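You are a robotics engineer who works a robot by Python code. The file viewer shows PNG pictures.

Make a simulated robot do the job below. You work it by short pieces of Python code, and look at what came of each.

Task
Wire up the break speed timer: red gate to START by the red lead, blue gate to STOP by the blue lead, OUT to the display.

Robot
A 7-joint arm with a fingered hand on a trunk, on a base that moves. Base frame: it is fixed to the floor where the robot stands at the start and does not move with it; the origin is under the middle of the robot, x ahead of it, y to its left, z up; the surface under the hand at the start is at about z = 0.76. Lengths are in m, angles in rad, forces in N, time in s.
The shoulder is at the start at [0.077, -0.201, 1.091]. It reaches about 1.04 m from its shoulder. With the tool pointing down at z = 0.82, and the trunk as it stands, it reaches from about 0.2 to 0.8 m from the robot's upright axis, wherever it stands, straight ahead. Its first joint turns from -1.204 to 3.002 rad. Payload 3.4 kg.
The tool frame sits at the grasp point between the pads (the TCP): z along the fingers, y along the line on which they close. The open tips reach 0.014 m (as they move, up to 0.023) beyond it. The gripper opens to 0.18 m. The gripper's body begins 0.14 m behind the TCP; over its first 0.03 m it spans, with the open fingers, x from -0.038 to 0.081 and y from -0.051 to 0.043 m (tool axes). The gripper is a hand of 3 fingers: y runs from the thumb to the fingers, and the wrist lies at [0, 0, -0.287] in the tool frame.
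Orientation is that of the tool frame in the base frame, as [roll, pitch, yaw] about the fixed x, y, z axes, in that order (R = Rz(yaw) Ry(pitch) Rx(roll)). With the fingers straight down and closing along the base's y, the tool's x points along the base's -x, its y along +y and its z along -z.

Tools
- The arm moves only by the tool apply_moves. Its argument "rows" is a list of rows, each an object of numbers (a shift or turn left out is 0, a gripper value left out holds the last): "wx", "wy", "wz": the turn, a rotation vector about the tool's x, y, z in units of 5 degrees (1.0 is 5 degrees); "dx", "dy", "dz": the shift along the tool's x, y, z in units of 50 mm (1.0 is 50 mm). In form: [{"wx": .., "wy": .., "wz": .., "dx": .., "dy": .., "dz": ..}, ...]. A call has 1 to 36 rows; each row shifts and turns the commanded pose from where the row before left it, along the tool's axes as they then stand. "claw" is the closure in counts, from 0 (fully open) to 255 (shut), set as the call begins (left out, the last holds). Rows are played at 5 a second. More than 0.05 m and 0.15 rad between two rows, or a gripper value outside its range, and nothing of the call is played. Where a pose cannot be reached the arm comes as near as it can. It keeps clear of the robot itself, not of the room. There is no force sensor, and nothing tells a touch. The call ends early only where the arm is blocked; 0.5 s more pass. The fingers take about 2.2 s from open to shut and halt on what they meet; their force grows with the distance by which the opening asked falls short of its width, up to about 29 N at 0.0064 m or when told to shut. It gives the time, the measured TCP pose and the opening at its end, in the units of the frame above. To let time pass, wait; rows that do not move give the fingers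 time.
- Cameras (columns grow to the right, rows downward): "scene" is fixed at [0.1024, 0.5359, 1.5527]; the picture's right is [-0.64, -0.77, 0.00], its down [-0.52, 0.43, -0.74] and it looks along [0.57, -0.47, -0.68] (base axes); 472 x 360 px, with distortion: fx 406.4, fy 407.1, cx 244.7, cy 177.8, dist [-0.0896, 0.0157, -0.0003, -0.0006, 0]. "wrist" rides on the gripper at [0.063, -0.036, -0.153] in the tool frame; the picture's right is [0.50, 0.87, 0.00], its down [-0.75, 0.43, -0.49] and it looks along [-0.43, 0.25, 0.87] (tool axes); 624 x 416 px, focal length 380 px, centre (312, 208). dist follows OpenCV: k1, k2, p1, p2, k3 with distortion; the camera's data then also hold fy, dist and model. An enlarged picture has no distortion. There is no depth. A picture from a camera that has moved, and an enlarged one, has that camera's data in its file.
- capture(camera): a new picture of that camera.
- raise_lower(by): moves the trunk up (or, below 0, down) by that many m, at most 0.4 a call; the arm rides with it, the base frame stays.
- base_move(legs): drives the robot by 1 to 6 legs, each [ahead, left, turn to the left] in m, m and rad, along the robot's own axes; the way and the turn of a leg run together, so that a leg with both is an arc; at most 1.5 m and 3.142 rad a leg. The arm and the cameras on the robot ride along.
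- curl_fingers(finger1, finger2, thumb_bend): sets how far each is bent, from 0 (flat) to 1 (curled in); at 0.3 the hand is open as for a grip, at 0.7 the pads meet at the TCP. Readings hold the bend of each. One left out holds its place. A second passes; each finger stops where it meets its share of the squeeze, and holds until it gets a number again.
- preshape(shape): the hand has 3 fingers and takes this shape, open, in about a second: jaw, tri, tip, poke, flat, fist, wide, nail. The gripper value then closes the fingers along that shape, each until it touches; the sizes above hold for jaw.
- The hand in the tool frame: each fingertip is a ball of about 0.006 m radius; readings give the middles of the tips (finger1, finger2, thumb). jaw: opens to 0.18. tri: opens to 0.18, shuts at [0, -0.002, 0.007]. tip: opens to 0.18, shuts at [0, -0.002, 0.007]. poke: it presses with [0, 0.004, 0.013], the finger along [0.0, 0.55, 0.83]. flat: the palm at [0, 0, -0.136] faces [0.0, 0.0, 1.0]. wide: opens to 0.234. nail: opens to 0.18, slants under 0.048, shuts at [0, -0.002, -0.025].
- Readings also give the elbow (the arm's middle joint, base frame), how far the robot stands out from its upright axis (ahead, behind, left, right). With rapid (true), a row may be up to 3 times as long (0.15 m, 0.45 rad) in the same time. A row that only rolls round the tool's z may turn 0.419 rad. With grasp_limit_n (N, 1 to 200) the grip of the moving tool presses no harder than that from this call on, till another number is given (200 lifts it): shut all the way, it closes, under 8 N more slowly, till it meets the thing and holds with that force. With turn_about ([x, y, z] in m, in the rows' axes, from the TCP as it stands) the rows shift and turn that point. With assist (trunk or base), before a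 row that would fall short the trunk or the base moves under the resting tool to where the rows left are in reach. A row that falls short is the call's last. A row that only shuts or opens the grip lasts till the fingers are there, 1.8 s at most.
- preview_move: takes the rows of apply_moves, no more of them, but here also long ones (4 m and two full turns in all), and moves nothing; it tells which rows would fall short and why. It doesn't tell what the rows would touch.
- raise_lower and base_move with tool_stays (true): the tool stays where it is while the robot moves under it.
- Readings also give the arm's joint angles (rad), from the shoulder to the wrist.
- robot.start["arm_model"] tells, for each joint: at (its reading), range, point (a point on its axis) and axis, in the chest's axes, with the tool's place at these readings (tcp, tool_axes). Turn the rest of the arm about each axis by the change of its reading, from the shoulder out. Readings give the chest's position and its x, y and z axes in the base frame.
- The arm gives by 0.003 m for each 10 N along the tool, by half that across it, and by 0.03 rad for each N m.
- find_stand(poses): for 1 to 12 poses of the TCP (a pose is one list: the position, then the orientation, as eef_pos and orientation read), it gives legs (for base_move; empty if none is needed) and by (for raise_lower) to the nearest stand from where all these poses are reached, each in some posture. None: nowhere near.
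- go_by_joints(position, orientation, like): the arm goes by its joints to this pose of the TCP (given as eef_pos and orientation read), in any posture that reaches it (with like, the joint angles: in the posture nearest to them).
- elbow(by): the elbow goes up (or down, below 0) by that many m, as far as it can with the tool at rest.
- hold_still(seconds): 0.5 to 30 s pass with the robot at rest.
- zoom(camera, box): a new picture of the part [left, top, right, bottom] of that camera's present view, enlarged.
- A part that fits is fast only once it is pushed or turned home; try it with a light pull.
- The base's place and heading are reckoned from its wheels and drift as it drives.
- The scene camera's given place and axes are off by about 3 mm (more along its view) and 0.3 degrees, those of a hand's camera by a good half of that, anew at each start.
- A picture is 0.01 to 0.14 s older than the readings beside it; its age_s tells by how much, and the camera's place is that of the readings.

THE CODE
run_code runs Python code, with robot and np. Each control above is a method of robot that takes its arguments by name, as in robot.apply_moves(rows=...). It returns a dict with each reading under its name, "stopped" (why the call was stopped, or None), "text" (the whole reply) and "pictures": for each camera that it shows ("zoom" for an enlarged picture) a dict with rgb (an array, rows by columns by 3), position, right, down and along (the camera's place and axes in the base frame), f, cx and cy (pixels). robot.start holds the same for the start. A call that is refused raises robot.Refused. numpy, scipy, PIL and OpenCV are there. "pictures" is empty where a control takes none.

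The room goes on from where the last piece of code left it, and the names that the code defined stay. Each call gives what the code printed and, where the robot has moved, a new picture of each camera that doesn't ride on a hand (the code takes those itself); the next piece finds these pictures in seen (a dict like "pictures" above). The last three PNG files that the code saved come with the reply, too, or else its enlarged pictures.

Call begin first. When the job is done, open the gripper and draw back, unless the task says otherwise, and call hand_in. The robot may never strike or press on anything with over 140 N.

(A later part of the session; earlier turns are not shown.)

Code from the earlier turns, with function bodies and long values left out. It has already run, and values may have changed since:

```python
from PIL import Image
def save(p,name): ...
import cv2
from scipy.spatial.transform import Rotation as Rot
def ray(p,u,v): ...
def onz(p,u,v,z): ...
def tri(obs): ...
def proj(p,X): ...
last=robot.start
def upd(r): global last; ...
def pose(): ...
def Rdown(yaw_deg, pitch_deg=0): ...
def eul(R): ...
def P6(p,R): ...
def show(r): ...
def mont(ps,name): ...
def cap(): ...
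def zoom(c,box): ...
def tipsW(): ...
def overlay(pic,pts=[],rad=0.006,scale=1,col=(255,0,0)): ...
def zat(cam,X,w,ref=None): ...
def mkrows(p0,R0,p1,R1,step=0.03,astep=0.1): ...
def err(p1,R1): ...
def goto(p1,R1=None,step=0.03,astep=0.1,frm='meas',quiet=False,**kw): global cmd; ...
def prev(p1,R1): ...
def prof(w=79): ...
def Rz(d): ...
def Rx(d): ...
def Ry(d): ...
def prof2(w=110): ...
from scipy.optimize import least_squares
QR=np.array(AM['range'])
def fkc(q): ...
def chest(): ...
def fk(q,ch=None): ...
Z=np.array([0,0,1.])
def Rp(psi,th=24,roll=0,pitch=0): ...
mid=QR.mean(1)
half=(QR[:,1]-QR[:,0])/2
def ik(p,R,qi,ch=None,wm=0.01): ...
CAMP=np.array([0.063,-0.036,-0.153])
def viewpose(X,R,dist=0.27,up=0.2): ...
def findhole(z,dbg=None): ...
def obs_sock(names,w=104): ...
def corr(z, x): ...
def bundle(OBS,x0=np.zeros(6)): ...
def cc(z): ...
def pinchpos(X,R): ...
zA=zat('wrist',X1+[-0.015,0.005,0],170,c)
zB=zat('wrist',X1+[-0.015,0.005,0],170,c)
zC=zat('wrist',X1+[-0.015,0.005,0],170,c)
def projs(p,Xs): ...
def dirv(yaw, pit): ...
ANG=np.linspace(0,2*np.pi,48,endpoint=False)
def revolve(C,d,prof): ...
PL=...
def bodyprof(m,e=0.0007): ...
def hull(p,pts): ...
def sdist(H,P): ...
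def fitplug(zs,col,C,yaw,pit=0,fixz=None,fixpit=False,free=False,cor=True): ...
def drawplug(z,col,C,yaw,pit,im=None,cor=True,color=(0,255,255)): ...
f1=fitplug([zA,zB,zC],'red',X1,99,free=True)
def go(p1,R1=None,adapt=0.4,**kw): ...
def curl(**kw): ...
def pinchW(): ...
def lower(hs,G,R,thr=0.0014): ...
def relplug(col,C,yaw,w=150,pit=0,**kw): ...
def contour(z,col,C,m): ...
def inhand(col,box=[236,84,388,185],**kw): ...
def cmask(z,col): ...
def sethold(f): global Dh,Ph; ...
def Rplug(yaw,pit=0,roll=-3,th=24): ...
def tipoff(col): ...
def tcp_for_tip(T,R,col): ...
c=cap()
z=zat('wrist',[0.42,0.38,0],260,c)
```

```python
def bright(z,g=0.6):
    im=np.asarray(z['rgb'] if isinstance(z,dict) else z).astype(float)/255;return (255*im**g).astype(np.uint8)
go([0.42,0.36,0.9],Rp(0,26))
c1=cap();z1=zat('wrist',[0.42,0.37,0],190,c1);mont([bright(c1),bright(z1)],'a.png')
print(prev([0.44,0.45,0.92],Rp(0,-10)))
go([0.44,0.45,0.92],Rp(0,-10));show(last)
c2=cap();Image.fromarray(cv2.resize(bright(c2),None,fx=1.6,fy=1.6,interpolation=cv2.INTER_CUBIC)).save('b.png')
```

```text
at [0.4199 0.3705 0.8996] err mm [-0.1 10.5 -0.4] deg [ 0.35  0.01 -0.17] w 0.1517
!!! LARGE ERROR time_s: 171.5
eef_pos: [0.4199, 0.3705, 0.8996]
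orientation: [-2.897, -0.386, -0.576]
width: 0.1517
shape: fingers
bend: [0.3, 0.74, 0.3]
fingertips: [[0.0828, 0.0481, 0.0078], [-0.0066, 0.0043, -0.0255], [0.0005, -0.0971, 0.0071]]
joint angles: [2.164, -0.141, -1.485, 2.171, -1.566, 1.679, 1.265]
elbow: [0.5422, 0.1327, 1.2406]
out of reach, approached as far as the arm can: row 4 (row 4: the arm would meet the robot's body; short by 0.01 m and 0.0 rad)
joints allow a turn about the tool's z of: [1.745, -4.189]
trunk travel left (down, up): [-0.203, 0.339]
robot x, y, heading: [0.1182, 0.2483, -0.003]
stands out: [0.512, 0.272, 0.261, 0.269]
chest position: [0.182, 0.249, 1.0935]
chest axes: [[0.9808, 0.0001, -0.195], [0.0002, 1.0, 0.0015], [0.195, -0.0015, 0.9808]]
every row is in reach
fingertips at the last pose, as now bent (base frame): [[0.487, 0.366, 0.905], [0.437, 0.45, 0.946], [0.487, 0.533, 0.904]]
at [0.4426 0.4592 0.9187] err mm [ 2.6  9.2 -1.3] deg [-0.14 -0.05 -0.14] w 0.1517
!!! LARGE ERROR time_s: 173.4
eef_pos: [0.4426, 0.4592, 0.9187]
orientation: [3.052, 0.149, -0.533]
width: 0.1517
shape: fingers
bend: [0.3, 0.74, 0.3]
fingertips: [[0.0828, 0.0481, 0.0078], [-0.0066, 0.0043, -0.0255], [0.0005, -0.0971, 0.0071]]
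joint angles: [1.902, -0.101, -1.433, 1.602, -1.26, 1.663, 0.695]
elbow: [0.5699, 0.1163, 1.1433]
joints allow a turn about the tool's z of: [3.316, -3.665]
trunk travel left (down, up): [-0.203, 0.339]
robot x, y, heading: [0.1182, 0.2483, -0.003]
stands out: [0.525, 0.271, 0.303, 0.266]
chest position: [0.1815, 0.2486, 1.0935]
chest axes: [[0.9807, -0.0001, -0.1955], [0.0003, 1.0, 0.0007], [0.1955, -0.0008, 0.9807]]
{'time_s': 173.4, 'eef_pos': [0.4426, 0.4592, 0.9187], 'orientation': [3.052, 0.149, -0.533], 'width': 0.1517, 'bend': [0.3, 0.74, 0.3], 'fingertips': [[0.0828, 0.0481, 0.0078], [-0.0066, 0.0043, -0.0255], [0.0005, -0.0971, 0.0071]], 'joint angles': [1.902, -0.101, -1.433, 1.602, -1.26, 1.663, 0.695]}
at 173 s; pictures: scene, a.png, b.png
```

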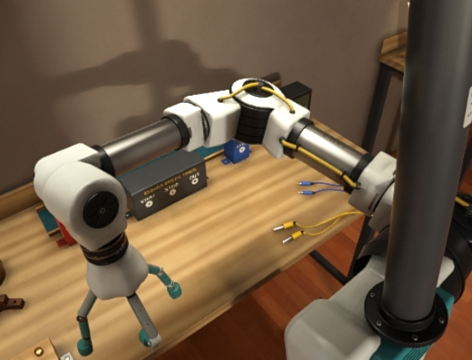

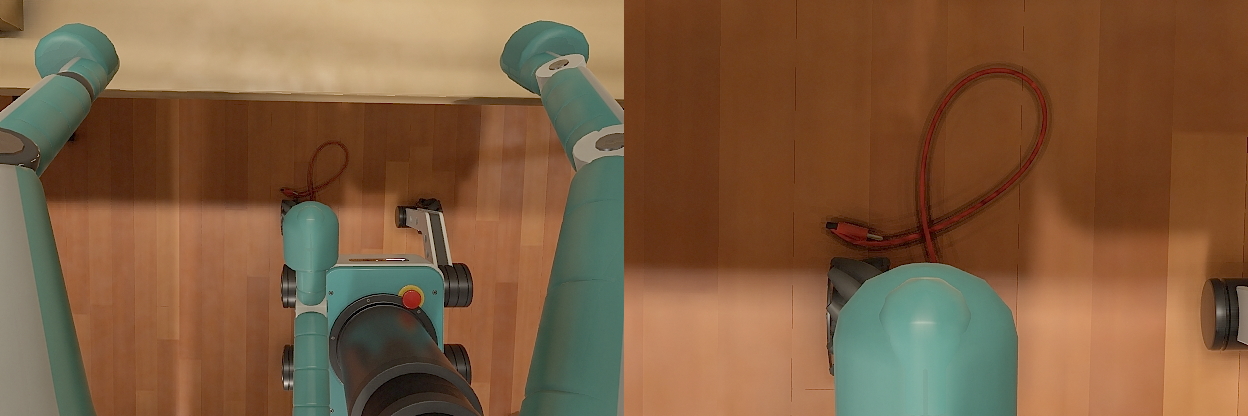

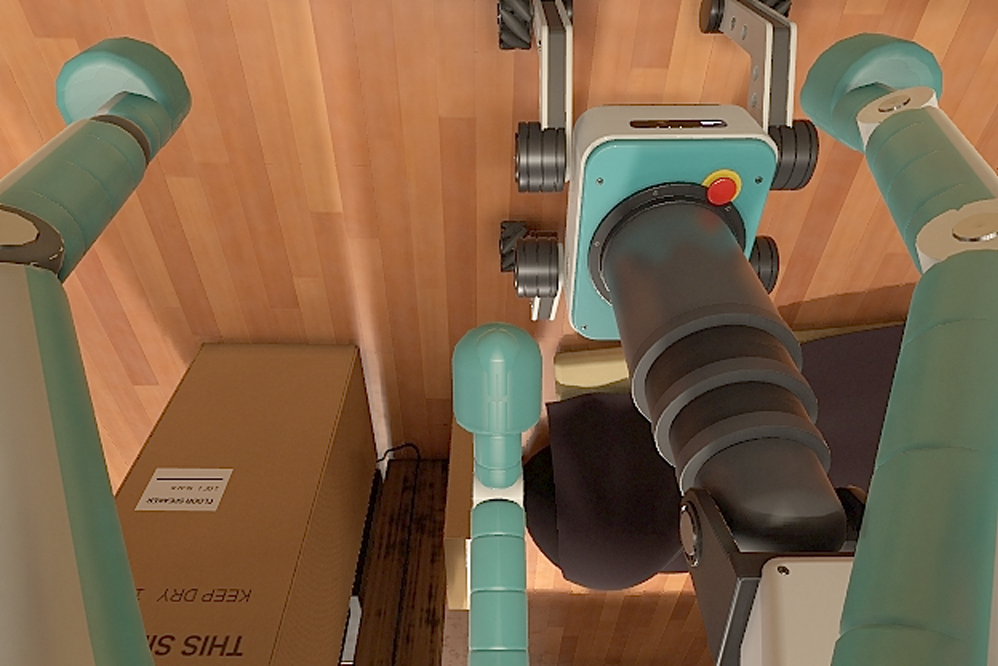

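```python
cmd=[*pose()]
def go(p1,R1=None,adapt=0.4,**kw):
    global cmd
    r=goto(p1,R1,frm='cmd',**kw)
    e,a=err(*cmd)
    msg=[l for l in r['text'].split('\n') if 'reach' in l or 'block' in l or 'short' in l]
    if msg or r.get('stopped'):
        print('!!! SHORT',msg);cmd=[*pose()]
    elif np.linalg.norm(e)>0.007 or np.linalg.norm(a)>1.5: print('!!! LARGE ERROR',e,a)
    elif adapt:
        cmd[0]=cmd[0]+adapt*e;cmd[1]=Rot.from_rotvec(np.radians(a)*adapt).as_matrix()@cmd[1]
    return r
for n,uv in [('box',(203,344)),('box',(355,346)),('beige',(560,352)),('beige',(880,325)),('rear wheel',(512,245)),('front wheel',(514,25)),('rear link',(545,318))]:
    print(n,[onz(c2,uv[0]/1.6,uv[1]/1.6,h) for h in (0,0.05,0.2)])
for n,uv in [('boot',(828,225)),('body',(852,231)),('pin',(882,238)),('loop',(1005,68)),('loopR',(1047,115)),('cross',(926,232)),('end',(934,262))]:
    print(n,onz(z1,uv[0]-624,uv[1],0.006))
for yaw in [-100,-60,0,80]:
    print(yaw,robot.find_stand(poses=[P6([0.39,0.43,0.012],Rp(yaw)),P6([0.39,0.43,0.1],Rp(yaw))])['text'])
```

```text
box [array([-0.3637,  1.1367,  0.    ]), array([-0.3211,  1.1046,  0.05  ]), array([-0.1931,  1.0083,  0.2   ])]
box [array([-0.371 ,  0.7896,  0.    ]), array([-0.328 ,  0.7739,  0.05  ]), array([-0.1989,  0.7267,  0.2   ])]
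beige [array([-0.391 ,  0.3174,  0.    ]), array([-0.347,  0.324,  0.05 ]), array([-0.2152,  0.3437,  0.2   ])]
beige [array([-0.3131, -0.3932,  0.    ]), array([-0.2729, -0.353 ,  0.05  ]), array([-0.152 , -0.2326,  0.2   ])]
rear wheel [array([-0.1034,  0.4317,  0.    ]), array([-0.073 ,  0.4329,  0.05  ]), array([0.0181, 0.4365, 0.2   ])]
front wheel [array([0.3023, 0.4329, 0.    ]), array([0.3136, 0.434 , 0.05  ]), array([0.3472, 0.4374, 0.2   ])]
rear link [array([-0.2907,  0.3567,  0.    ]), array([-0.2515,  0.3614,  0.05  ]), array([-0.1338,  0.3756,  0.2   ])]
boot [0.4064 0.4613 0.006 ]
body [0.4013 0.4408 0.006 ]
pin [0.3952 0.4152 0.006 ]
loop [0.5391 0.3103 0.006 ]
loopR [0.4994 0.2746 0.006 ]
cross [0.4003 0.3776 0.006 ]
end [0.3746 0.3708 0.006 ]
-100 legs: [[0.075, 0.3, 0.0]]
by: -0.2
-60 legs: [[-0.075, 0.375, 0.0]]
by: -0.2
0 legs: [[-0.075, 0.15, 0.0], [0.0, 0.0, 0.262]]
by: -0.2
80 legs: [[0.0, 0.15, 0.0]]
by: -0.2
at 173 s; pictures: scene
```

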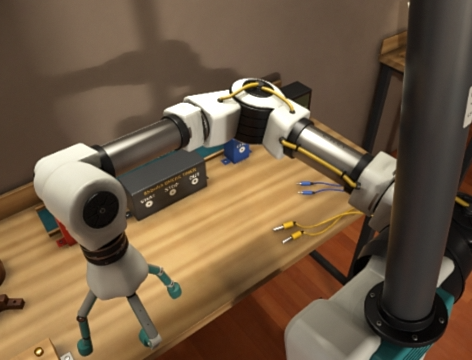

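```python
for pp,R in [([0.42,0.55,0.98],Rp(0,-35)),([0.42,0.5,0.98],Rp(0,-30)),([0.42,0.55,0.98],Rp(20,-30))]:
    t=prev(pp,R);print(t[:150])
    if t.startswith('every'): break
go(pp,R);show(last)
c3=cap();Image.fromarray(cv2.resize(bright(c3,0.5),None,fx=1.6,fy=1.6,interpolation=cv2.INTER_CUBIC)).save('a.png');print(c3['position'])
```

```text
every row is in reach
fingertips at the last pose, as now bent (base frame): [[0.453, 0.467, 0.948], [0.426, 0.55, 1.007], [0.454, 0.634, 0.949]]
at [0.4201 0.5503 0.9816] err mm [0.1 0.3 1.6] deg [ 0.4  -0.05  0.37] w 0.1517
{'time_s': 175.5, 'eef_pos': [0.4201, 0.5503, 0.9816], 'orientation': [2.812, 0.523, -0.604], 'width': 0.1517, 'bend': [0.3, 0.74, 0.3], 'fingertips': [[0.0828, 0.0481, 0.0078], [-0.0066, 0.0043, -0.0255], [0.0005, -0.0971, 0.0071]], 'joint angles': [1.885, -0.325, -1.475, 1.079, -0.883, 1.745, 0.445]}
[0.5671 0.5482 1.0677]
at 176 s; pictures: scene, a.png
```

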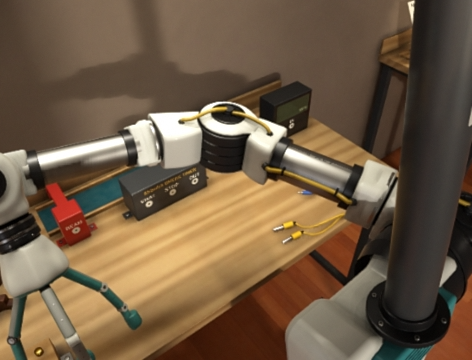

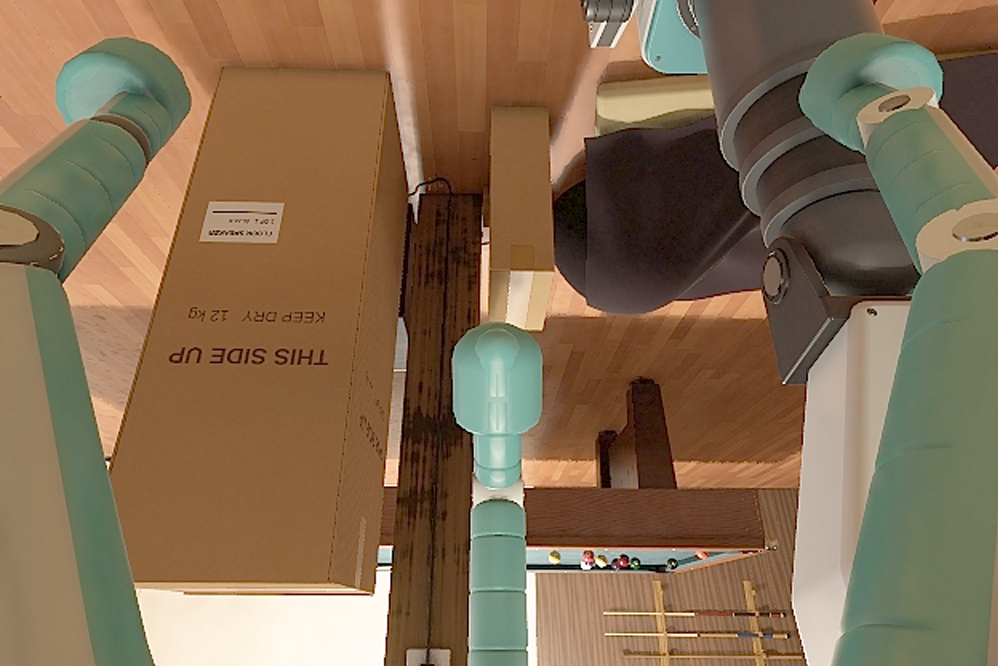

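```python
go([0.52,0.42,0.95],Rp(0,24))
r=upd(robot.base_move(legs=[[-0.16,0,0]]));r=upd(robot.hold_still(seconds=1.5));print(r['text']);cmd=[*pose()]
go([0.34,0.42,0.93],Rp(0,24))
c1=cap();z1=zat('wrist',[0.40,0.38,0],170,c1);mont([bright(c1),bright(z1)],'a.png')
```

```text
at [0.5168 0.4194 0.9502] err mm [-3.2 -0.6  0.2] deg [0.19 0.15 0.12] w 0.1517
time_s: 182.2
eef_pos: [0.3563, 0.4207, 0.9494]
orientation: [-2.921, -0.356, -0.562]
width: 0.1517
shape: fingers
bend: [0.3, 0.74, 0.3]
fingertips: [[0.0828, 0.0481, 0.0078], [-0.0066, 0.0043, -0.0255], [0.0005, -0.0971, 0.0071]]
joint angles: [2.265, -0.038, -1.567, 1.868, -1.487, 1.543, 0.853]
elbow: [0.3692, 0.0985, 1.2793]
trunk travel left (down, up): [-0.203, 0.339]
robot x, y, heading: [-0.0415, 0.248, 0.004]
stands out: [0.496, 0.277, 0.264, 0.263]
chest position: [0.0183, 0.2487, 1.0967]
chest axes: [[0.9818, 0.0004, -0.1897], [-0.0002, 1.0, 0.0011], [0.1897, -0.001, 0.9818]]
at [0.3394 0.4195 0.931 ] err mm [-0.6 -0.5  1. ] deg [0.28 0.09 0.16] w 0.1517
at 183 s; pictures: scene, a.png
```

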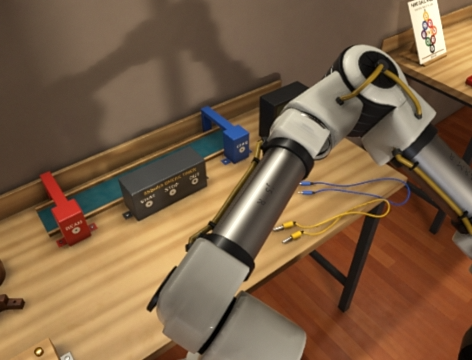

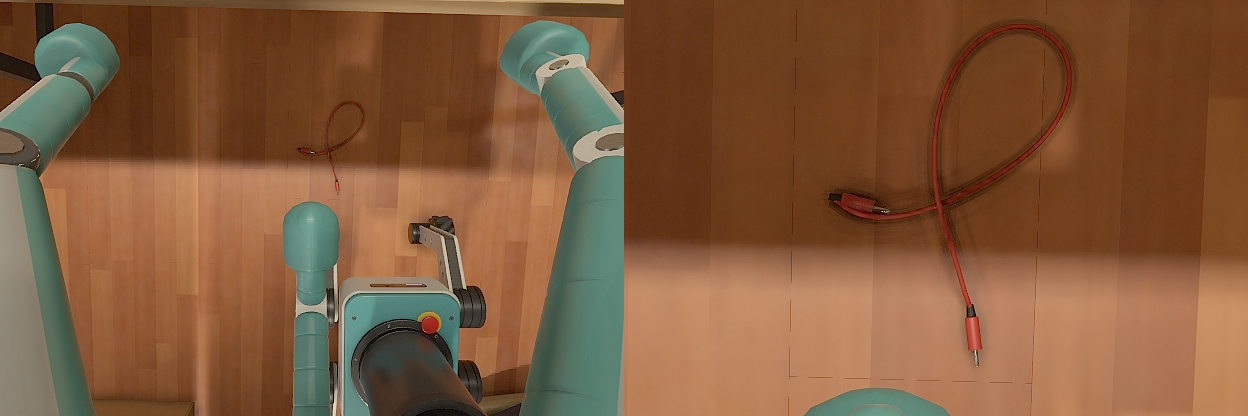

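```python
print('A',onz(z1,973-624,334,0.006),onz(z1,977-624,366,0.006),'B',onz(z1,857-624,203,0.006))
print('legs',onz(c1,42,70,0.0),onz(c1,618,97,0.0))
go([0.33,0.25,0.98],Rp(0,24))
r=upd(robot.base_move(legs=[[0,0.42,0]]));r=upd(robot.hold_still(seconds=1.5));cmd=[*pose()];print(r['text'])
CH_hi=chest();B_hi=last['robot x, y, heading']
r=upd(robot.raise_lower(by=-0.2,tool_stays=True));print(r['text']);cmd=[*pose()]
c1=cap();save({'rgb':bright(c1)},'a.png')
```

```text
A [0.3016 0.3492 0.006 ] [0.2763 0.3458 0.006 ] B [0.4037 0.4408 0.006 ]
legs [0.6274 1.1829 0.    ] [ 0.5557 -0.4422  0.    ]
at [0.3292 0.2485 0.9813] err mm [-0.8 -1.5  1.3] deg [ 0.05  0.03 -0.07] w 0.1517
time_s: 189.8
eef_pos: [0.3328, 0.6633, 0.9823]
orientation: [-2.925, -0.36, -0.563]
width: 0.1517
shape: fingers
bend: [0.3, 0.74, 0.3]
fingertips: [[0.0828, 0.0481, 0.0078], [-0.0066, 0.0043, -0.0255], [0.0005, -0.0971, 0.0071]]
joint angles: [2.307, 0.412, -1.478, 2.283, -1.388, 1.607, 0.833]
elbow: [0.3482, 0.3363, 1.2873]
trunk travel left (down, up): [-0.203, 0.339]
robot x, y, heading: [-0.0365, 0.6602, 0.01]
stands out: [0.472, 0.276, 0.262, 0.396]
chest position: [0.0212, 0.6606, 1.0971]
chest axes: [[0.9818, 0.0038, -0.1898], [-0.0035, 1.0, 0.0017], [0.1898, -0.001, 0.9818]]
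time_s: 191.9
eef_pos: [0.3331, 0.6614, 0.9823]
orientation: [-2.923, -0.359, -0.563]
width: 0.1517
shape: fingers
bend: [0.3, 0.74, 0.3]
fingertips: [[0.0828, 0.0481, 0.0078], [-0.0066, 0.0043, -0.0255], [0.0005, -0.0971, 0.0071]]
joint angles: [2.541, 0.394, -1.297, 2.204, -1.187, 1.735, 0.824]
elbow: [0.3643, 0.3435, 1.239]
out of reach, approached as far as the arm can: row 1
trunk travel left (down, up): [-0.123, 0.42]
robot x, y, heading: [-0.0365, 0.66, 0.01]
stands out: [0.492, 0.276, 0.262, 0.396]
chest position: [0.0613, 0.6599, 1.0175]
chest axes: [[0.9463, 0.0042, -0.3232], [-0.0035, 1.0, 0.0027], [0.3232, -0.0015, 0.9463]]
at 192 s; pictures: scene, a.png
```

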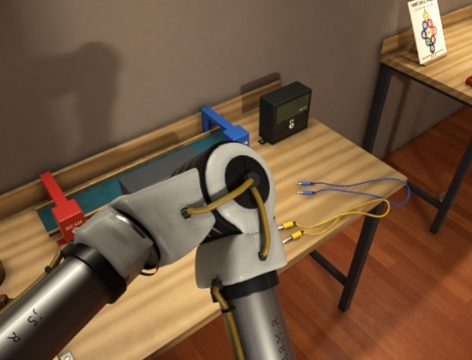

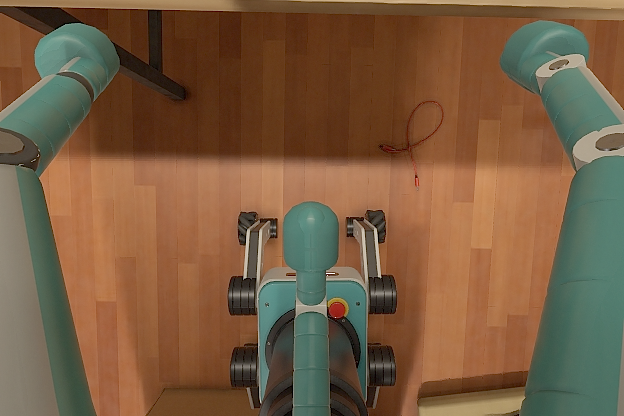

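```python
print('A',onz(c1,417,181,0.006))
def chest_at(d,base=None):
    bx,by,h=base or last['robot x, y, heading']
    pit=10.9+100*d
    return np.array([bx,by,0])+Rz(np.degrees(h))@np.array([0.058+0.5*d,0,1.097-d]),Rz(np.degrees(h))@Ry(pit)
TX=0.485
def dtable(P):
    P=np.atleast_2d(P);dx=np.maximum(TX-P[:,0],0);dz=np.maximum(np.maximum(P[:,2]-0.77,0.66-P[:,2]),0);return np.hypot(dx,dz)
def spheres(q,ch):
    p,R,js=fk(q,ch);sh=js[1];el=js[3];wr=p-R[:,2]*0.287
    S=[(sh+(el-sh)*t,0.06) for t in (0.4,0.7)]+[(el,0.085)]+[(el+(wr-el)*t,0.06) for t in (0.25,0.5,0.75)]+[(wr,0.08),(p-R[:,2]*0.17,0.06),(p+R@CAMP,0.03),(p-R[:,2]*0.06,0.09)]
    return p,R,np.array([s[0] for s in S]),np.array([s[1] for s in S])
def clear(q,ch):
    p,R,P,r=spheres(q,ch);bx,by,h=last['robot x, y, heading']
    a=np.array([bx,by,0.2]);b=np.array([bx,by,0.68]);c=ch[0]
    def dseg(P,a,b):
        t=np.clip((P-a)@(b-a)/((b-a)@(b-a)),0,1);return np.linalg.norm(P-a-np.outer(t,b-a),axis=1)
    body=np.minimum(np.minimum(dseg(P,a,b)-0.13,dseg(P,b,c)-0.15),dseg(P,c,c+ch[1][:,2]*0.7)-0.07)-r
    body[:2]=1
    return dtable(P)-r,body
def ik2(p,R,qi,ch,wc=0.03,mt=0.06,mb=0.04):
    def res(q):
        a,B,js=fk(q,ch);t,b=clear(q,ch)
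        return np.r_[(a-p)*10,3*Rot.from_matrix(B@R.T).as_rotvec(),0.05*((q-mid)/half)**5,wc*(q-qi),1.0*np.minimum(t-mt,0),1.0*np.minimum(b-mb,0)]
    s=least_squares(res,np.clip(qi,QR[:,0]+1e-3,QR[:,1]-1e-3),bounds=(QR[:,0]+5e-4,QR[:,1]-5e-4),max_nfev=80)
    t,b=clear(s.x,ch)
    return s.x,np.linalg.norm(s.fun[:6]),t.min(),b.min()
ch=chest_at(0.2);rng=np.random.default_rng(0);sol=[]
for i in range(24):
    qi=rng.uniform(QR[:,0],QR[:,1])*0.7
    q,e,t,b=ik2(np.array([0.31,0.35,0.012]),Rp(187,24,-3),qi,ch,wc=0.001)
    if e<0.01 and not any(np.abs(q-s).max()<0.3 for s in sol): sol.append(q);print(np.round(q,2),round(t,3),round(b,3),'elbow',fk(q,ch)[2][3])
```

```text
A [0.3077 0.3412 0.006 ]
[ 0.95  0.61 -1.47  0.75 -1.75  0.91  2.14] 0.137 0.263 elbow [0.2753 0.2686 0.5862]
[ 1.14 -0.25  1.94  0.75 -1.53 -0.85 -1.78] 0.084 0.158 elbow [0.3417 0.5307 0.5697]
[ 0.63  0.52 -0.91  1.12  0.78 -1.2  -0.73] 0.231 0.216 elbow [0.1895 0.2926 0.5471]
[ 0.77  0.62 -1.25  1.15  0.98 -1.06 -0.61] 0.188 0.248 elbow [0.2269 0.2657 0.5701]
[ 0.71 -0.23  1.14  1.1   2.47  1.26  1.17] 0.221 0.071 elbow [0.2148 0.5238 0.5164]
[ 0.5   0.19 -0.21  1.01  0.26 -1.37 -1.1 ] 0.271 0.11 elbow [0.1535 0.3967 0.5095]
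[ 1.21 -0.26  2.14  1.18  1.83  0.79  0.81] 0.062 0.161 elbow [0.3594 0.538  0.5835]
at 192 s; pictures: none, as the robot has not moved
```

```python
def track(way,q,n=4,verbose=True,**kw):
    out=[]
    for (a,b) in zip(way[:-1],way[1:]):
        for t in np.linspace(0,1,n+1)[1:]:
            w=np.array(a)*(1-t)+np.array(b)*t
            ch=chest_at(w[5]);R=Rp(w[3],w[4],-3)
            q2,e,tb,bb=ik2(w[:3],R,q,ch,**kw);dq=np.abs(q2-q).max();q=q2;out.append((w,q))
            if verbose: print(np.round(w,2),np.round(q,2),f'e={e:.3f} tab={tb:.3f} body={bb:.3f} dq={dq:.2f}',np.round(fk(q,ch)[2][3],2))
    return out
qn=np.array(last['joint angles'])
way=[[0.333,0.66,0.98,0,24,0.08],[0.36,0.35,0.98,-20,24,0.08],[0.33,0.15,0.9,-50,15,0.08],[0.28,0.15,0.6,-90,15,0.08],[0.27,0.25,0.35,-130,15,0.08],[0.27,0.28,0.23,-150,20,0.2],[0.31,0.345,0.08,-173,24,0.2],[0.31,0.345,0.012,-173,24,0.2]]
path=track(way,qn,n=3)
```

```text
[ 0.34  0.56  0.98 -6.67 24.    0.08] [ 2.61  0.72 -1.4   2.32 -1.14  1.77  0.69] e=0.010 tab=0.222 body=-0.034 dq=0.32 [0.31 0.24 1.22]
[  0.35   0.45   0.98 -13.33  24.     0.08] [ 2.65  1.06 -1.46  2.37 -1.17  1.87  0.51] e=0.001 tab=0.218 body=0.044 dq=0.34 [0.24 0.14 1.16]
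[  0.36   0.35   0.98 -20.    24.     0.08] [ 2.67  1.36 -1.49  2.32 -1.29  2.01  0.24] e=0.002 tab=0.213 body=0.132 dq=0.31 [0.16 0.09 1.09]
[  0.35   0.28   0.95 -30.    21.     0.08] [ 2.97  1.51 -1.91  2.3  -1.4   2.01  0.21] e=0.230 tab=0.178 body=0.188 dq=0.41 [0.12 0.08 1.05]
[  0.34   0.22   0.93 -40.    18.     0.08] [ 1.83  1.75 -0.85  2.22 -1.48  2.01  0.08] e=0.004 tab=0.175 body=0.242 dq=1.13 [0.04 0.08 1.04]
[  0.33   0.15   0.9  -50.    15.     0.08] [ 1.36  2.04 -0.71  2.1  -1.43  1.68 -0.01] e=0.001 tab=0.158 body=0.296 dq=0.47 [-0.04  0.11  1.11]
[  0.31   0.15   0.8  -63.33  15.     0.08] [ 1.26  2.09 -0.93  2.22 -1.55  1.44  0.3 ] e=0.001 tab=0.107 body=0.269 dq=0.31 [-0.04  0.11  1.13]
[  0.3    0.15   0.7  -76.67  15.     0.08] [ 1.15  2.01 -1.11  2.24 -1.74  1.29  0.66] e=0.001 tab=0.099 body=0.265 dq=0.36 [-0.01  0.1   1.12]
[  0.28   0.15   0.6  -90.    15.     0.08] [ 1.04  1.86 -1.26  2.17 -1.92  1.18  1.01] e=0.000 tab=0.112 body=0.280 dq=0.35 [0.04 0.08 1.08]
[   0.28    0.18    0.52 -103.33   15.      0.08] [ 0.97  1.64 -1.32  2.08 -2.04  1.18  1.38] e=0.000 tab=0.099 body=0.276 dq=0.37 [0.09 0.08 1.02]
[   0.27    0.22    0.43 -116.67   15.      0.08] [ 0.9   1.44 -1.37  1.93 -2.11  1.16  1.67] e=0.000 tab=0.085 body=0.279 dq=0.29 [0.13 0.09 0.95]
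[   0.27    0.25    0.35 -130.     15.      0.08] [ 0.83  1.24 -1.4   1.73 -2.13  1.09  1.9 ] e=0.000 tab=0.080 body=0.285 dq=0.23 [0.16 0.11 0.88]
[   0.27    0.26    0.31 -136.67   16.67    0.12] [ 0.86  1.24 -1.37  1.75 -2.13  1.12  2.03] e=0.000 tab=0.084 body=0.285 dq=0.13 [0.18 0.11 0.84]
[   0.27    0.27    0.27 -143.33   18.33    0.16] [ 0.89  1.23 -1.34  1.76 -2.11  1.15  2.14] e=0.000 tab=0.099 body=0.280 dq=0.12 [0.19 0.11 0.79]
[   0.27    0.28    0.23 -150.     20.      0.2 ] [ 0.91  1.23 -1.3   1.77 -2.09  1.17  2.25] e=0.000 tab=0.122 body=0.275 dq=0.11 [0.21 0.11 0.75]
[   0.28    0.3     0.18 -157.67   21.33    0.2 ] [ 0.89  1.09 -1.29  1.58 -2.06  1.15  2.29] e=0.000 tab=0.142 body=0.271 dq=0.19 [0.22 0.14 0.7 ]
[   0.3     0.32    0.13 -165.33   22.67    0.2 ] [ 0.88  0.94 -1.27  1.37 -2.02  1.12  2.31] e=0.000 tab=0.152 body=0.268 dq=0.22 [0.23 0.17 0.66]
[   0.31    0.34    0.08 -173.     24.      0.2 ] [ 0.88  0.79 -1.25  1.11 -1.96  1.08  2.29] e=0.000 tab=0.158 body=0.271 dq=0.25 [0.25 0.21 0.62]
[   0.31    0.34    0.06 -173.     24.      0.2 ] [ 0.88  0.74 -1.27  1.01 -1.94  1.04  2.24] e=0.000 tab=0.155 body=0.275 dq=0.11 [0.25 0.23 0.61]
[   0.31    0.34    0.03 -173.     24.      0.2 ] [ 0.88  0.68 -1.29  0.89 -1.91  1.    2.18] e=0.000 tab=0.154 body=0.270 dq=0.12 [0.26 0.25 0.59]
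[   0.31    0.34    0.01 -173.     24.      0.2 ] [ 0.89  0.61 -1.3   0.75 -1.87  0.96  2.11] e=0.000 tab=0.153 body=0.258 dq=0.14 [0.26 0.27 0.58]
at 192 s; pictures: none, as the robot has not moved
```

```python
def jcheck(qa,qb,ch):
    o=[]
    for t in np.linspace(0,1,9):
        q=qa*(1-t)+qb*t;tb,bb=clear(q,ch);o.append((tb.min(),bb.min(),fk(q,ch)[0][2]))
    return np.round(np.min(o,0),3)
def gojoint(q):
    global cmd
    p,R,_=fk(q);print('check',jcheck(np.array(last['joint angles']),q,chest()))
    r=upd(robot.go_by_joints(position=[float(x) for x in p],orientation=[float(x) for x in eul(R)],like=[float(x) for x in q]))
    cmd=[p,R];print(r['eef_pos'],r['joint angles'],r['elbow'],np.round(q,2));return r
for a,b in [(1,6),(6,8),(8,11)]: print(jcheck(path[a][1],path[b][1],chest()))
gojoint(path[1][1])
```

```text
[0.076 0.044 0.799]
[0.086 0.269 0.599]
[0.074 0.28  0.35 ]
check [ 0.219 -0.083  0.98 ]
[0.3492, 0.45, 0.9797] [2.592, 1.033, -1.363, 2.365, -1.155, 1.915, 0.539] [0.245, 0.1502, 1.1583] [ 2.65  1.06 -1.46  2.37 -1.17  1.87  0.51]
at 194 s; pictures: scene
```

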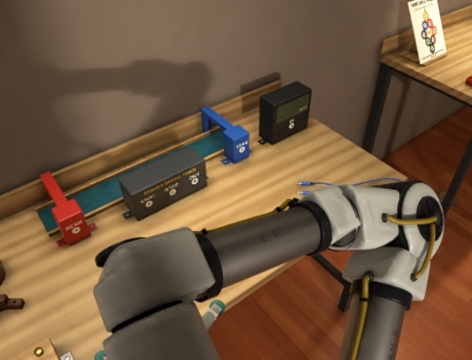

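```python
gojoint(path[6][1]);gojoint(path[8][1]);gojoint(path[11][1])
r=upd(robot.raise_lower(by=-0.12));print(r['text']);cmd=[*pose()]
c1=cap();save({'rgb':bright(c1,0.75)},'a.png')
```

```text
check [0.076 0.038 0.796]
[0.3087, 0.1458, 0.7953] [1.227, 2.115, -0.902, 2.227, -1.539, 1.419, 0.305] [-0.0472, 0.12, 1.139] [ 1.26  2.09 -0.93  2.22 -1.55  1.44  0.3 ]
check [0.091 0.265 0.596]
[0.2748, 0.1469, 0.596] [1.004, 1.88, -1.23, 2.178, -1.913, 1.157, 1.016] [0.0322, 0.0859, 1.0851] [ 1.04  1.86 -1.26  2.17 -1.92  1.18  1.01]
check [0.077 0.277 0.347]
[0.2659, 0.2482, 0.3462] [0.827, 1.25, -1.395, 1.744, -2.142, 1.091, 1.913] [0.1545, 0.1068, 0.8839] [ 0.83  1.24 -1.4   1.73 -2.13  1.09  1.9 ]
time_s: 204.2
eef_pos: [0.2663, 0.2474, 0.2256]
orientation: [-3.059, -0.25, -2.801]
width: 0.1517
shape: fingers
bend: [0.3, 0.74, 0.3]
fingertips: [[0.0828, 0.0481, 0.0078], [-0.0066, 0.0043, -0.0255], [0.0005, -0.0971, 0.0071]]
joint angles: [0.508, 1.29, -0.86, 1.876, -2.279, 1.121, 1.923]
elbow: [0.1551, 0.098, 0.7563]
trunk travel left (down, up): [-0.003, 0.54]
robot x, y, heading: [-0.0364, 0.6601, 0.01]
stands out: [0.559, 0.276, 0.262, 0.646]
chest position: [0.1305, 0.6582, 0.897]
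chest axes: [[0.834, 0.006, -0.5518], [-0.0035, 1.0, 0.0057], [0.5518, -0.0028, 0.834]]
at 204 s; pictures: scene, a.png
```

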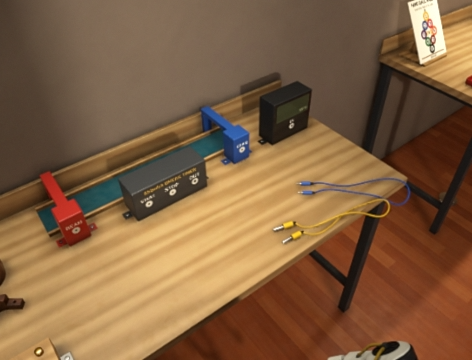

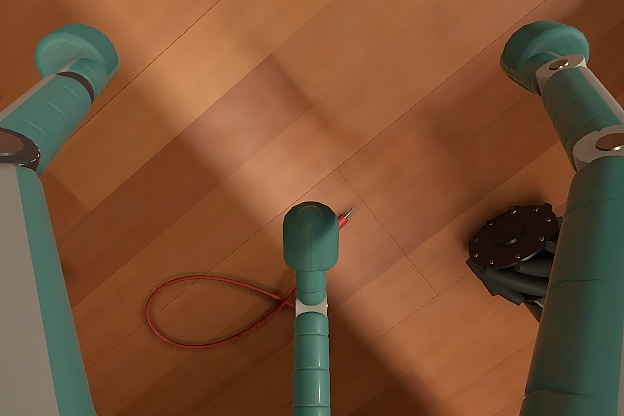

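```python
RT=1.9
def cmask(z,col):
    im=np.asarray(z['rgb']).astype(float)+3;r,g,b=im[...,0],im[...,1],im[...,2]
    if col=='red': return (((r>RT*g)|((r>1.5*g)&(b>0.76*g)))&(r>40)).astype(np.uint8)
    if col=='blue': return ((b>1.2*g)&(b>1.25*r)&(b>25)).astype(np.uint8)
    if col=='yellow': return ((b<0.3*g)&(g>0.6*r)&(r>70)).astype(np.uint8)
curl(finger1=0.55,thumb_bend=0.55)
R=Rp(-173,24,-3);CA=np.array([0.305,0.344,0.006])
go(pinchpos(CA+[0,0,0.09],R),R);show(last);print(last['elbow'])
c=cap();z=zat('wrist',CA,170,c);mont([c,z],'a.png')
im=z['rgb'];print(im[20,20],im[208,312])
```

```text
bend [0.51, 0.74, 0.43] tips [[0.0423, 0.0242, 0.0099], [-0.0066, 0.0043, -0.0255], [-0.0001, -0.0499, 0.0097]] gap 0.0734
at [0.3131 0.3452 0.1018] err mm [-1.   0.3  1.7] deg [-0.03  0.23 -0.16] w 0.0543
{'time_s': 208.8, 'eef_pos': [0.3131, 0.3452, 0.1018], 'orientation': [-2.968, -0.391, 2.714], 'width': 0.0543, 'bend': [0.55, 0.74, 0.55], 'fingertips': [[0.0338, 0.0201, 0.0071], [-0.0066, 0.0043, -0.0255], [-0.0002, -0.0401, 0.0084]], 'joint angles': [0.665, 0.768, -0.778, 1.269, -2.217, 1.302, 2.258]}
[0.1908, 0.2112, 0.5984]
[42 76 65] [126  33  23]
at 209 s; pictures: scene, a.png
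```

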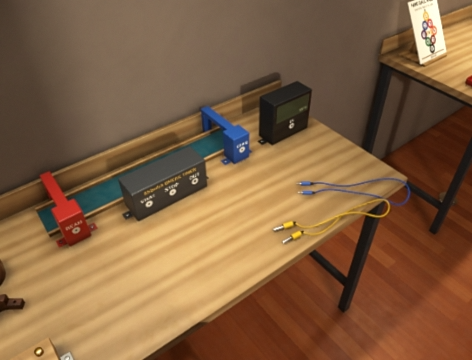

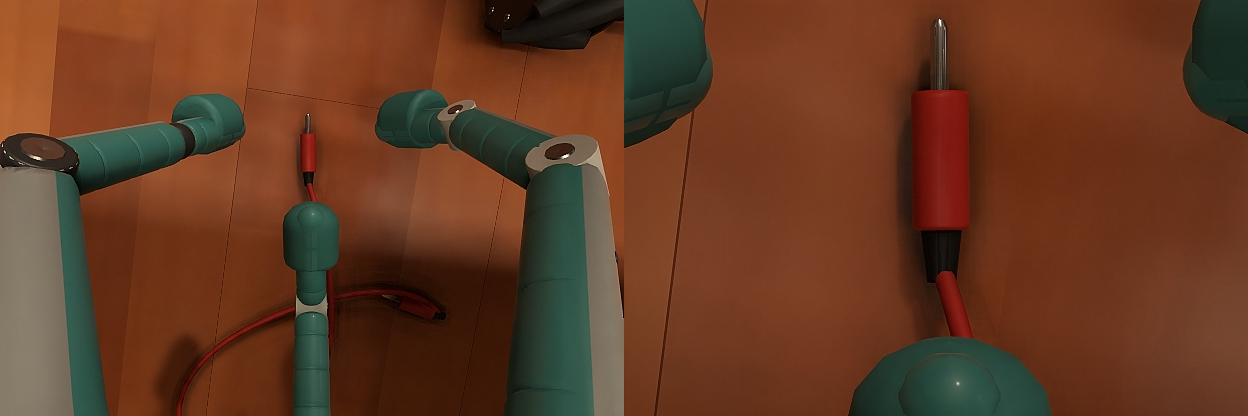

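```python
print(z['rgb'][150,250],z['rgb'][150,280],z['rgb'][150,295],z['rgb'][150,320],z['rgb'][150,340],z['rgb'][150,360])
RT=2.75
f=fitplug([z],'red',CA,-173,fixpit=True)
CA,yA=f[0],f[1]
R=Rp(yA,24,-3);G=CA-dirv(yA,0)*0.003
curl(finger1=0.645,thumb_bend=0.645)
go(pinchpos(G+[0,0,0.05],R),R,step=0.015);f,z,c=relplug('red',CA,yA,fixpit=True)
go(pinchpos(G+[0,0,0.025],R),R,step=0.015);f,z,c=relplug('red',CA,yA,fixpit=True)
mont([c,drawplug(z,'red',*f)],'a.png')
```

```text
[117  57  32] [50 29 19] [89 15  7] [128  28  19] [119  22  13] [86 36 14]
plug [0.3042 0.349  0.1653] yaw -262.7 pit 0.0 [] med res mm 0.059
bend [0.64, 0.74, 0.64] tips [[0.0181, 0.0099, 0.0076], [-0.0066, 0.0043, -0.0255], [0.0001, -0.0206, 0.0076]] gap 0.0234
at [0.3042 0.3362 0.2193] err mm [-1.3 -0.7 -0.1] deg [ 0.17  0.18 -0.19] w 0.019
plug [0.2962 0.3512 0.2338] yaw -263.8 pit -0.0 [] med res mm 0.109
  in tool [ 15.11 -14.88  -6.99]  rel pinch (world) [-7.09  5.86 18.6 ]
at [0.305  0.3384 0.1951] err mm [-0.5  1.5  0.7] deg [ 0.17  0.18 -0.19] w 0.019
plug [0.2938 0.3505 0.3598] yaw -270.3 pit 0.0 [] med res mm 0.061
  in tool [  68.43  -41.12 -145.02]  rel pinch (world) [-10.28   2.97 168.82]
code21:52: RuntimeWarning: invalid value encountered in cast
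  cv2.polylines(im,[np.round(hull(z,revolve(C,d,pr))*8).astype(np.int32)],True,color,1,cv2.LINE_AA,3)
at 215 s; pictures: scene, a.png
```

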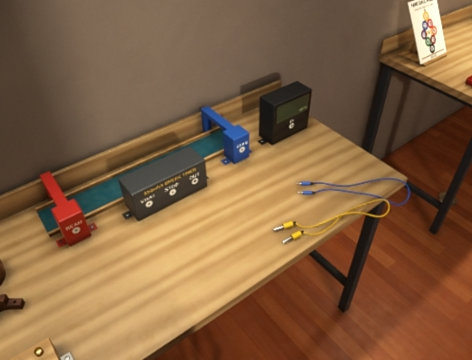

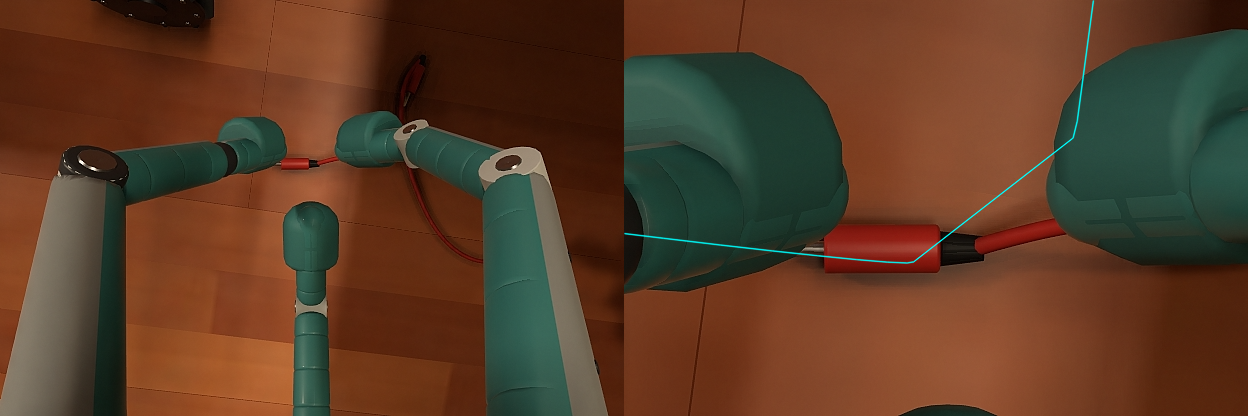

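```python
def cmask(z,col):
    im=cv2.GaussianBlur(np.asarray(z['rgb']).astype(np.float32),(0,0),0.6);r,g,b=im[...,0],im[...,1],im[...,2]
    if col=='red': return (((g-b)<0.19*(r-b))&((r-g)>0.3*r)&(r>30)).astype(np.uint8)
    if col=='blue': return ((b>1.2*g+2)&(b>1.25*r+2)&(b>22)).astype(np.uint8)
    if col=='yellow': return ((b<0.3*g)&(g>0.6*r)&(r>60)).astype(np.uint8)
_fit0=fitplug
def fitplug(zs,col,C,yaw,pit=0,tol=0.015,**kw):
    f=_fit0(zs,col,C,yaw,pit,**kw)
    if np.linalg.norm(f[0]-np.array(C))>tol or abs(f[1]-yaw)>25: 
        Image.fromarray(np.hstack([zs[0]['rgb'].astype(np.uint8),np.repeat(cmask(zs[0],col)[...,None]*255,3,2)])).save('bad.png')
        raise Exception('fit far from guess')
    return f
print('check on old pictures');fitplug([zA,zB,zC],'red',f1[0],98,free=True)
for zz in [zA,zB,zC]: fitplug([zz],'red',f1[0],98,fixpit=True)
R=Rp(-173,24,-3);CA=np.array([0.305,0.344,0.006])
go(pinchpos(CA+[0,0,0.06],R),R)
f,z,c=relplug('red',CA,-173,fixpit=True)
mont([c,drawplug(z,'red',*f)],'a.png')
```

```text
check on old pictures
plug [0.6074 0.3354 0.77  ] yaw 97.9 pit 0.0 [0.0259 0.0053] med res mm 0.085
plug [0.6073 0.3357 0.765 ] yaw 97.9 pit 0.0 [] med res mm 0.135
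plug [0.6084 0.3384 0.7636] yaw 97.8 pit 0.0 [] med res mm 0.054
plug [0.6082 0.3343 0.7637] yaw 98.1 pit 0.0 [] med res mm 0.08
at [0.3146 0.3438 0.0702] err mm [ 0.5 -1.1  0.1] deg [-0.15 -0.16  0.05] w 0.019
plug [0.2979 0.3433 0.0086] yaw -172.7 pit -0.0 [] med res mm 0.067
  in tool [-9.09  3.59 63.03]  rel pinch (world) [ -7.63   0.43 -57.4 ]
at 219 s; pictures: scene, a.png
```

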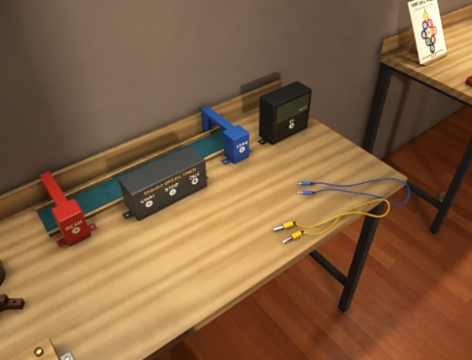

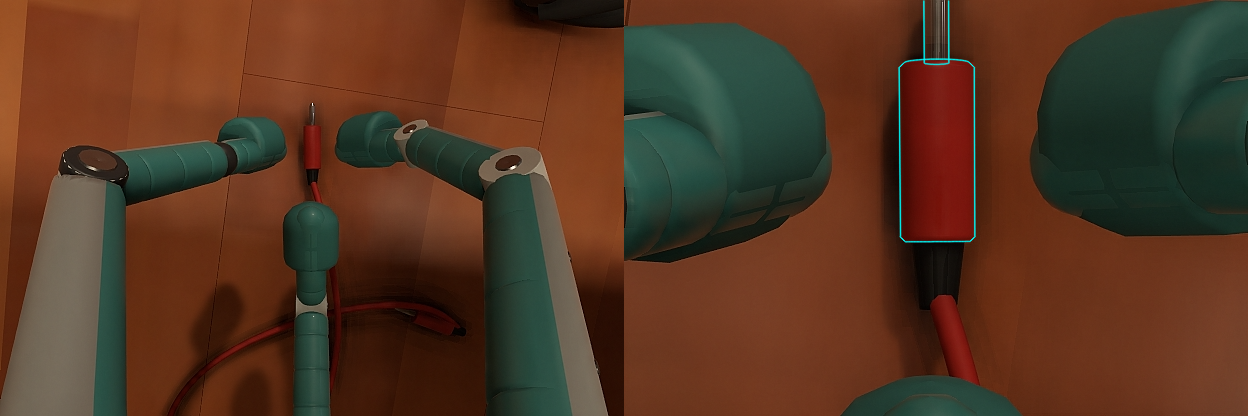

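```python
def fingerpts(er,slant):
    s=np.radians(slant);a=-np.sin(s)*er+np.cos(s)*Z;n=np.cos(s)*er+np.sin(s)*Z;t=np.cross(a,n)
    P=[]
    for aa,rho in [(6.6,1.1),(5.6,5.2),(3.1,9.2),(0,11.3),(-18.6,11.5)]:
        P+=list(aa*a+5.5*n+rho*(np.outer(np.cos(ANG),n)+np.outer(np.sin(ANG),t)))
    v=np.random.default_rng(1).normal(size=(1500,3));v/=np.linalg.norm(v,axis=1)[:,None]
    return np.r_[P,6*v]
def alpha(th,roll,r=5.5,pen=0.6):
    R=Rp(0,th,roll);out=[]
    for er,sl,sg in [(np.array([0.866,0.5,0]),45,-1),(np.array([0,-1.,0]),29,1)]:
        P=fingerpts(er,sl)@R.T;low=P[:,2].min();P[:,2]+=-low-pen-r
        best=None
        for al in np.radians(np.arange(-10,60,0.5)):
            d=np.array([0,sg*np.cos(al),np.sin(al)]);k=(P@d).argmin();off=(r-(P@d)[k])/np.cos(al)
            if best is None or off<best[0]: best=(off,np.degrees(al),P[k,0])
        out.append(np.round([-low,*best],1))
    return out
for th in [0,15,24,32,45,55]:
    print(th,alpha(th,-3),' yellow',alpha(th,-3,8.5))
```

```text
0 [array([12.2,  9.8, 27. ,  6.1]), array([10.4, 10.7, 22.5, -0.1])]  yellow [array([12.2, 14.2, 12. ,  0.1]), array([10.4, 14.4,  4.5, -0.3])]
15 [array([11. , 10.4, 25.5, -0.3]), array([ 9.5, 11. , 16.5, -0.1])]  yellow [array([11. , 14.4,  7.5,  0.3]), array([ 9.5, 14.5,  2. ,  0.2])]
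24 [array([10.4, 10.7, 20.5, -0.1]), array([ 9.1, 11.1, 15.5, -0.1])]  yellow [array([10.4, 14.4,  4.5,  0.3]), array([ 9.1, 14.5,  1.5,  0.2])]
32 [array([ 9.9, 10.8, 19. , -0. ]), array([ 8.7, 11.2, 14. ,  0.1])]  yellow [array([ 9.9, 14.5,  4. ,  0. ]), array([ 8.7, 14.5, -1. ,  0.3])]
45 [array([ 9.4, 11. , 18. ,  0.1]), array([ 8.7, 11.2, 14.5, -0.4])]  yellow [array([ 9.4, 14.5,  1.5, -0. ]), array([ 8.7, 14.5, -1. ,  0.3])]
55 [array([ 9. , 11.1, 15.5, -0. ]), array([ 8.6, 11.2, 14. , -0.1])]  yellow [array([ 9. , 14.5, -0.5, -0.1]), array([ 8.6, 14.5, -1. ,  0.3])]
at 219 s; pictures: none, as the robot has not moved
```

```python
from scipy.ndimage import map_coordinates
def edgepts(z,H,step=3,span=4.0,skipteal=True):
    im=cv2.GaussianBlur(np.asarray(z['rgb']).astype(np.float32),(0,0),0.7)
    raw=np.asarray(z['rgb']).astype(float);teal=((raw[...,1]>1.15*raw[...,0]+2)&(raw[...,1]>0.85*raw[...,2])).astype(np.uint8)
    teal=cv2.dilate(cv2.morphologyEx(teal,cv2.MORPH_OPEN,np.ones((3,3),np.uint8)),np.ones((15,15),np.uint8))
    Hc=np.r_[H,H[:1]];s=np.r_[0,np.cumsum(np.linalg.norm(np.diff(Hc,axis=0),axis=1))]
    at=lambda t:np.c_[np.interp(t%s[-1],s,Hc[:,0]),np.interp(t%s[-1],s,Hc[:,1])]
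    t=np.arange(0,s[-1],step);P=at(t);T=at(t+1.5)-at(t-1.5);T/=np.linalg.norm(T,axis=1)[:,None];N=np.c_[T[:,1],-T[:,0]]
    o=np.arange(-span,span+.01,0.25);out=[];h,w=teal.shape
    for p,n in zip(P,N):
        if not(6<p[0]<w-7 and 6<p[1]<h-7): continue
        if skipteal and teal[int(p[1]),int(p[0])]: continue
        Q=p+np.outer(o,n);pr=np.stack([map_coordinates(im[...,k],[Q[:,1],Q[:,0]],order=1) for k in range(3)],1)
        g=np.linalg.norm(np.gradient(pr,axis=0),axis=1);g=np.convolve(g,np.ones(4)/4,'same')+np.convolve(g[::-1],np.ones(4)/4,'same')[::-1];k=g.argmax()
        if 3<k<len(o)-4 and g[k]>2.0:
            lo,hi=max(k-5,0),k+6;wt=np.maximum(g[lo:hi]-0.5*g[k],0);out.append(p+n*(wt@o[lo:hi])/wt.sum())
    return np.array(out)
def refine(zs,col,f,free=False,fixz=None,fixpit=False,e=0.0007):
    m=dict(PL[col]);zs=[cc(z) for z in zs];x=np.r_[f[0],f[1]/1000,f[2]/1000];pit=f[2]
    if free: x=np.r_[x,m['L'],m['r']]
    def model(x):
        if free: m['L'],m['r']=x[5],x[6]
        return revolve(x[:3],dirv(x[3]*1000,x[4]*1000),bodyprof(m,e))
    for it in range(2):
        Ps=[edgepts(z,hull(z,model(x))) for z in zs]
        def res(x):
            pts=model(x);out=[sdist(hull(z,pts),P)/0.5 for z,P in zip(zs,Ps)]
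            if fixz is not None: out.append([(x[2]-fixz)/1e-5]*50)
            if fixpit: out.append([(x[4]*1000-pit)*10]*50)
            return np.concatenate(out)
        s=least_squares(res,x,x_scale=0.001,loss='cauchy');x=s.x
    print('refined',x[:3],'yaw',round(x[3]*1000,1),'pit',round(x[4]*1000,1),x[5:]*1000,'n',sum(map(len,Ps)),'med px',round(np.median(abs(s.fun))*0.5,2))
    return x[:3],x[3]*1000,x[4]*1000
for e in [0.0004,0.0007,0.001]:
    g=refine([zA,zB,zC],'red',(f1[0],98,0),free=True,e=e)
for zz in [zA,zB,zC]: refine([zz],'red',(g[0],98,0),fixpit=True);refine([zz],'red',(g[0],98,0))
refine([z],'red',f,fixpit=True)
```

```text
refined [0.6075 0.3355 0.7691] yaw 98.0 pit 1.0 [25.8337  5.4753] n 402 med px 0.27
refined [0.6075 0.3355 0.7693] yaw 98.0 pit 1.1 [25.9294  5.4768] n 394 med px 0.19
refined [0.6075 0.3355 0.7694] yaw 98.0 pit 1.2 [26.0251  5.4728] n 387 med px 0.23
refined [0.6074 0.3355 0.7673] yaw 98.0 pit 0.0 [] n 129 med px 0.26
refined [0.6074 0.3356 0.7673] yaw 98.0 pit 2.2 [] n 128 med px 0.31
refined [0.6074 0.3352 0.7698] yaw 97.8 pit 0.0 [] n 127 med px 0.07
refined [0.6075 0.3351 0.7697] yaw 99.0 pit 5.3 [] n 127 med px 0.09
refined [0.6078 0.3352 0.7674] yaw 98.0 pit 0.0 [] n 138 med px 0.21
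refined [0.6078 0.3351 0.7669] yaw 98.2 pit 2.2 [] n 140 med px 0.19
refined [0.2979 0.3434 0.0077] yaw -172.9 pit -0.0 [] n 164 med px 0.08
at 219 s; pictures: none, as the robot has not moved
```

```python
for k in ['red','blue']: PL[k].update(L=0.02593,r=0.00548)
def relplug(col,C,yaw,w=130,pit=0,**kw):
    c=cap();z=zat('wrist',C,w,c);f=fitplug([z],col,C,yaw,pit,**kw);f=refine([z],col,f,**kw)
    rel=Rz(f[1]).T@(f[0]-pinchW());print('  rel pinch fwd,left,up',np.round(rel*1000,2))
    return f,z,c
f,z,c=relplug('red',f[0],f[1],fixpit=True)
CA,yA=f[0],f[1]
R=Rp(yA,24,-3);G=CA-dirv(yA,0)*0.006
go(pinchpos(G+[0,0,0.025],R),R,step=0.015);f,z,c=relplug('red',CA,yA,fixpit=True)
go(pinchpos(G+[0,0,0.008],R),R,step=0.008);f,z,c=relplug('red',CA,yA,fixpit=True)
mont([c,drawplug(z,'red',*f)],'a.png')
```

```text
plug [0.2979 0.3434 0.009 ] yaw -172.7 pit -0.0 [] med res mm 0.058
refined [0.2979 0.3434 0.0084] yaw -172.9 pit -0.0 [] n 190 med px 0.11
  rel pinch fwd,left,up [  7.46  -1.44 -57.68]
at [0.313  0.3439 0.0402] err mm [ 0.  -1.2  2.7] deg [-0.06  0.05  0.31] w 0.019
plug [0.298  0.344  0.0104] yaw -172.9 pit 0.0 [] med res mm 0.054
refined [0.298  0.3441 0.0096] yaw -172.8 pit 0.0 [] n 217 med px 0.23
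  rel pinch fwd,left,up [  5.68  -1.85 -26.48]
at [0.3132 0.3446 0.0201] err mm [ 0.2 -0.5 -0.4] deg [0.11 0.04 0.07] w 0.019
plug [0.2982 0.3434 0.0102] yaw -173.0 pit 0.0 [] med res mm 0.043
refined [0.2981 0.3435 0.0094] yaw -173.0 pit 0.0 [] n 240 med px 0.25
  rel pinch fwd,left,up [ 5.94 -0.5  -6.61]
at 221 s; pictures: scene, a.png
```

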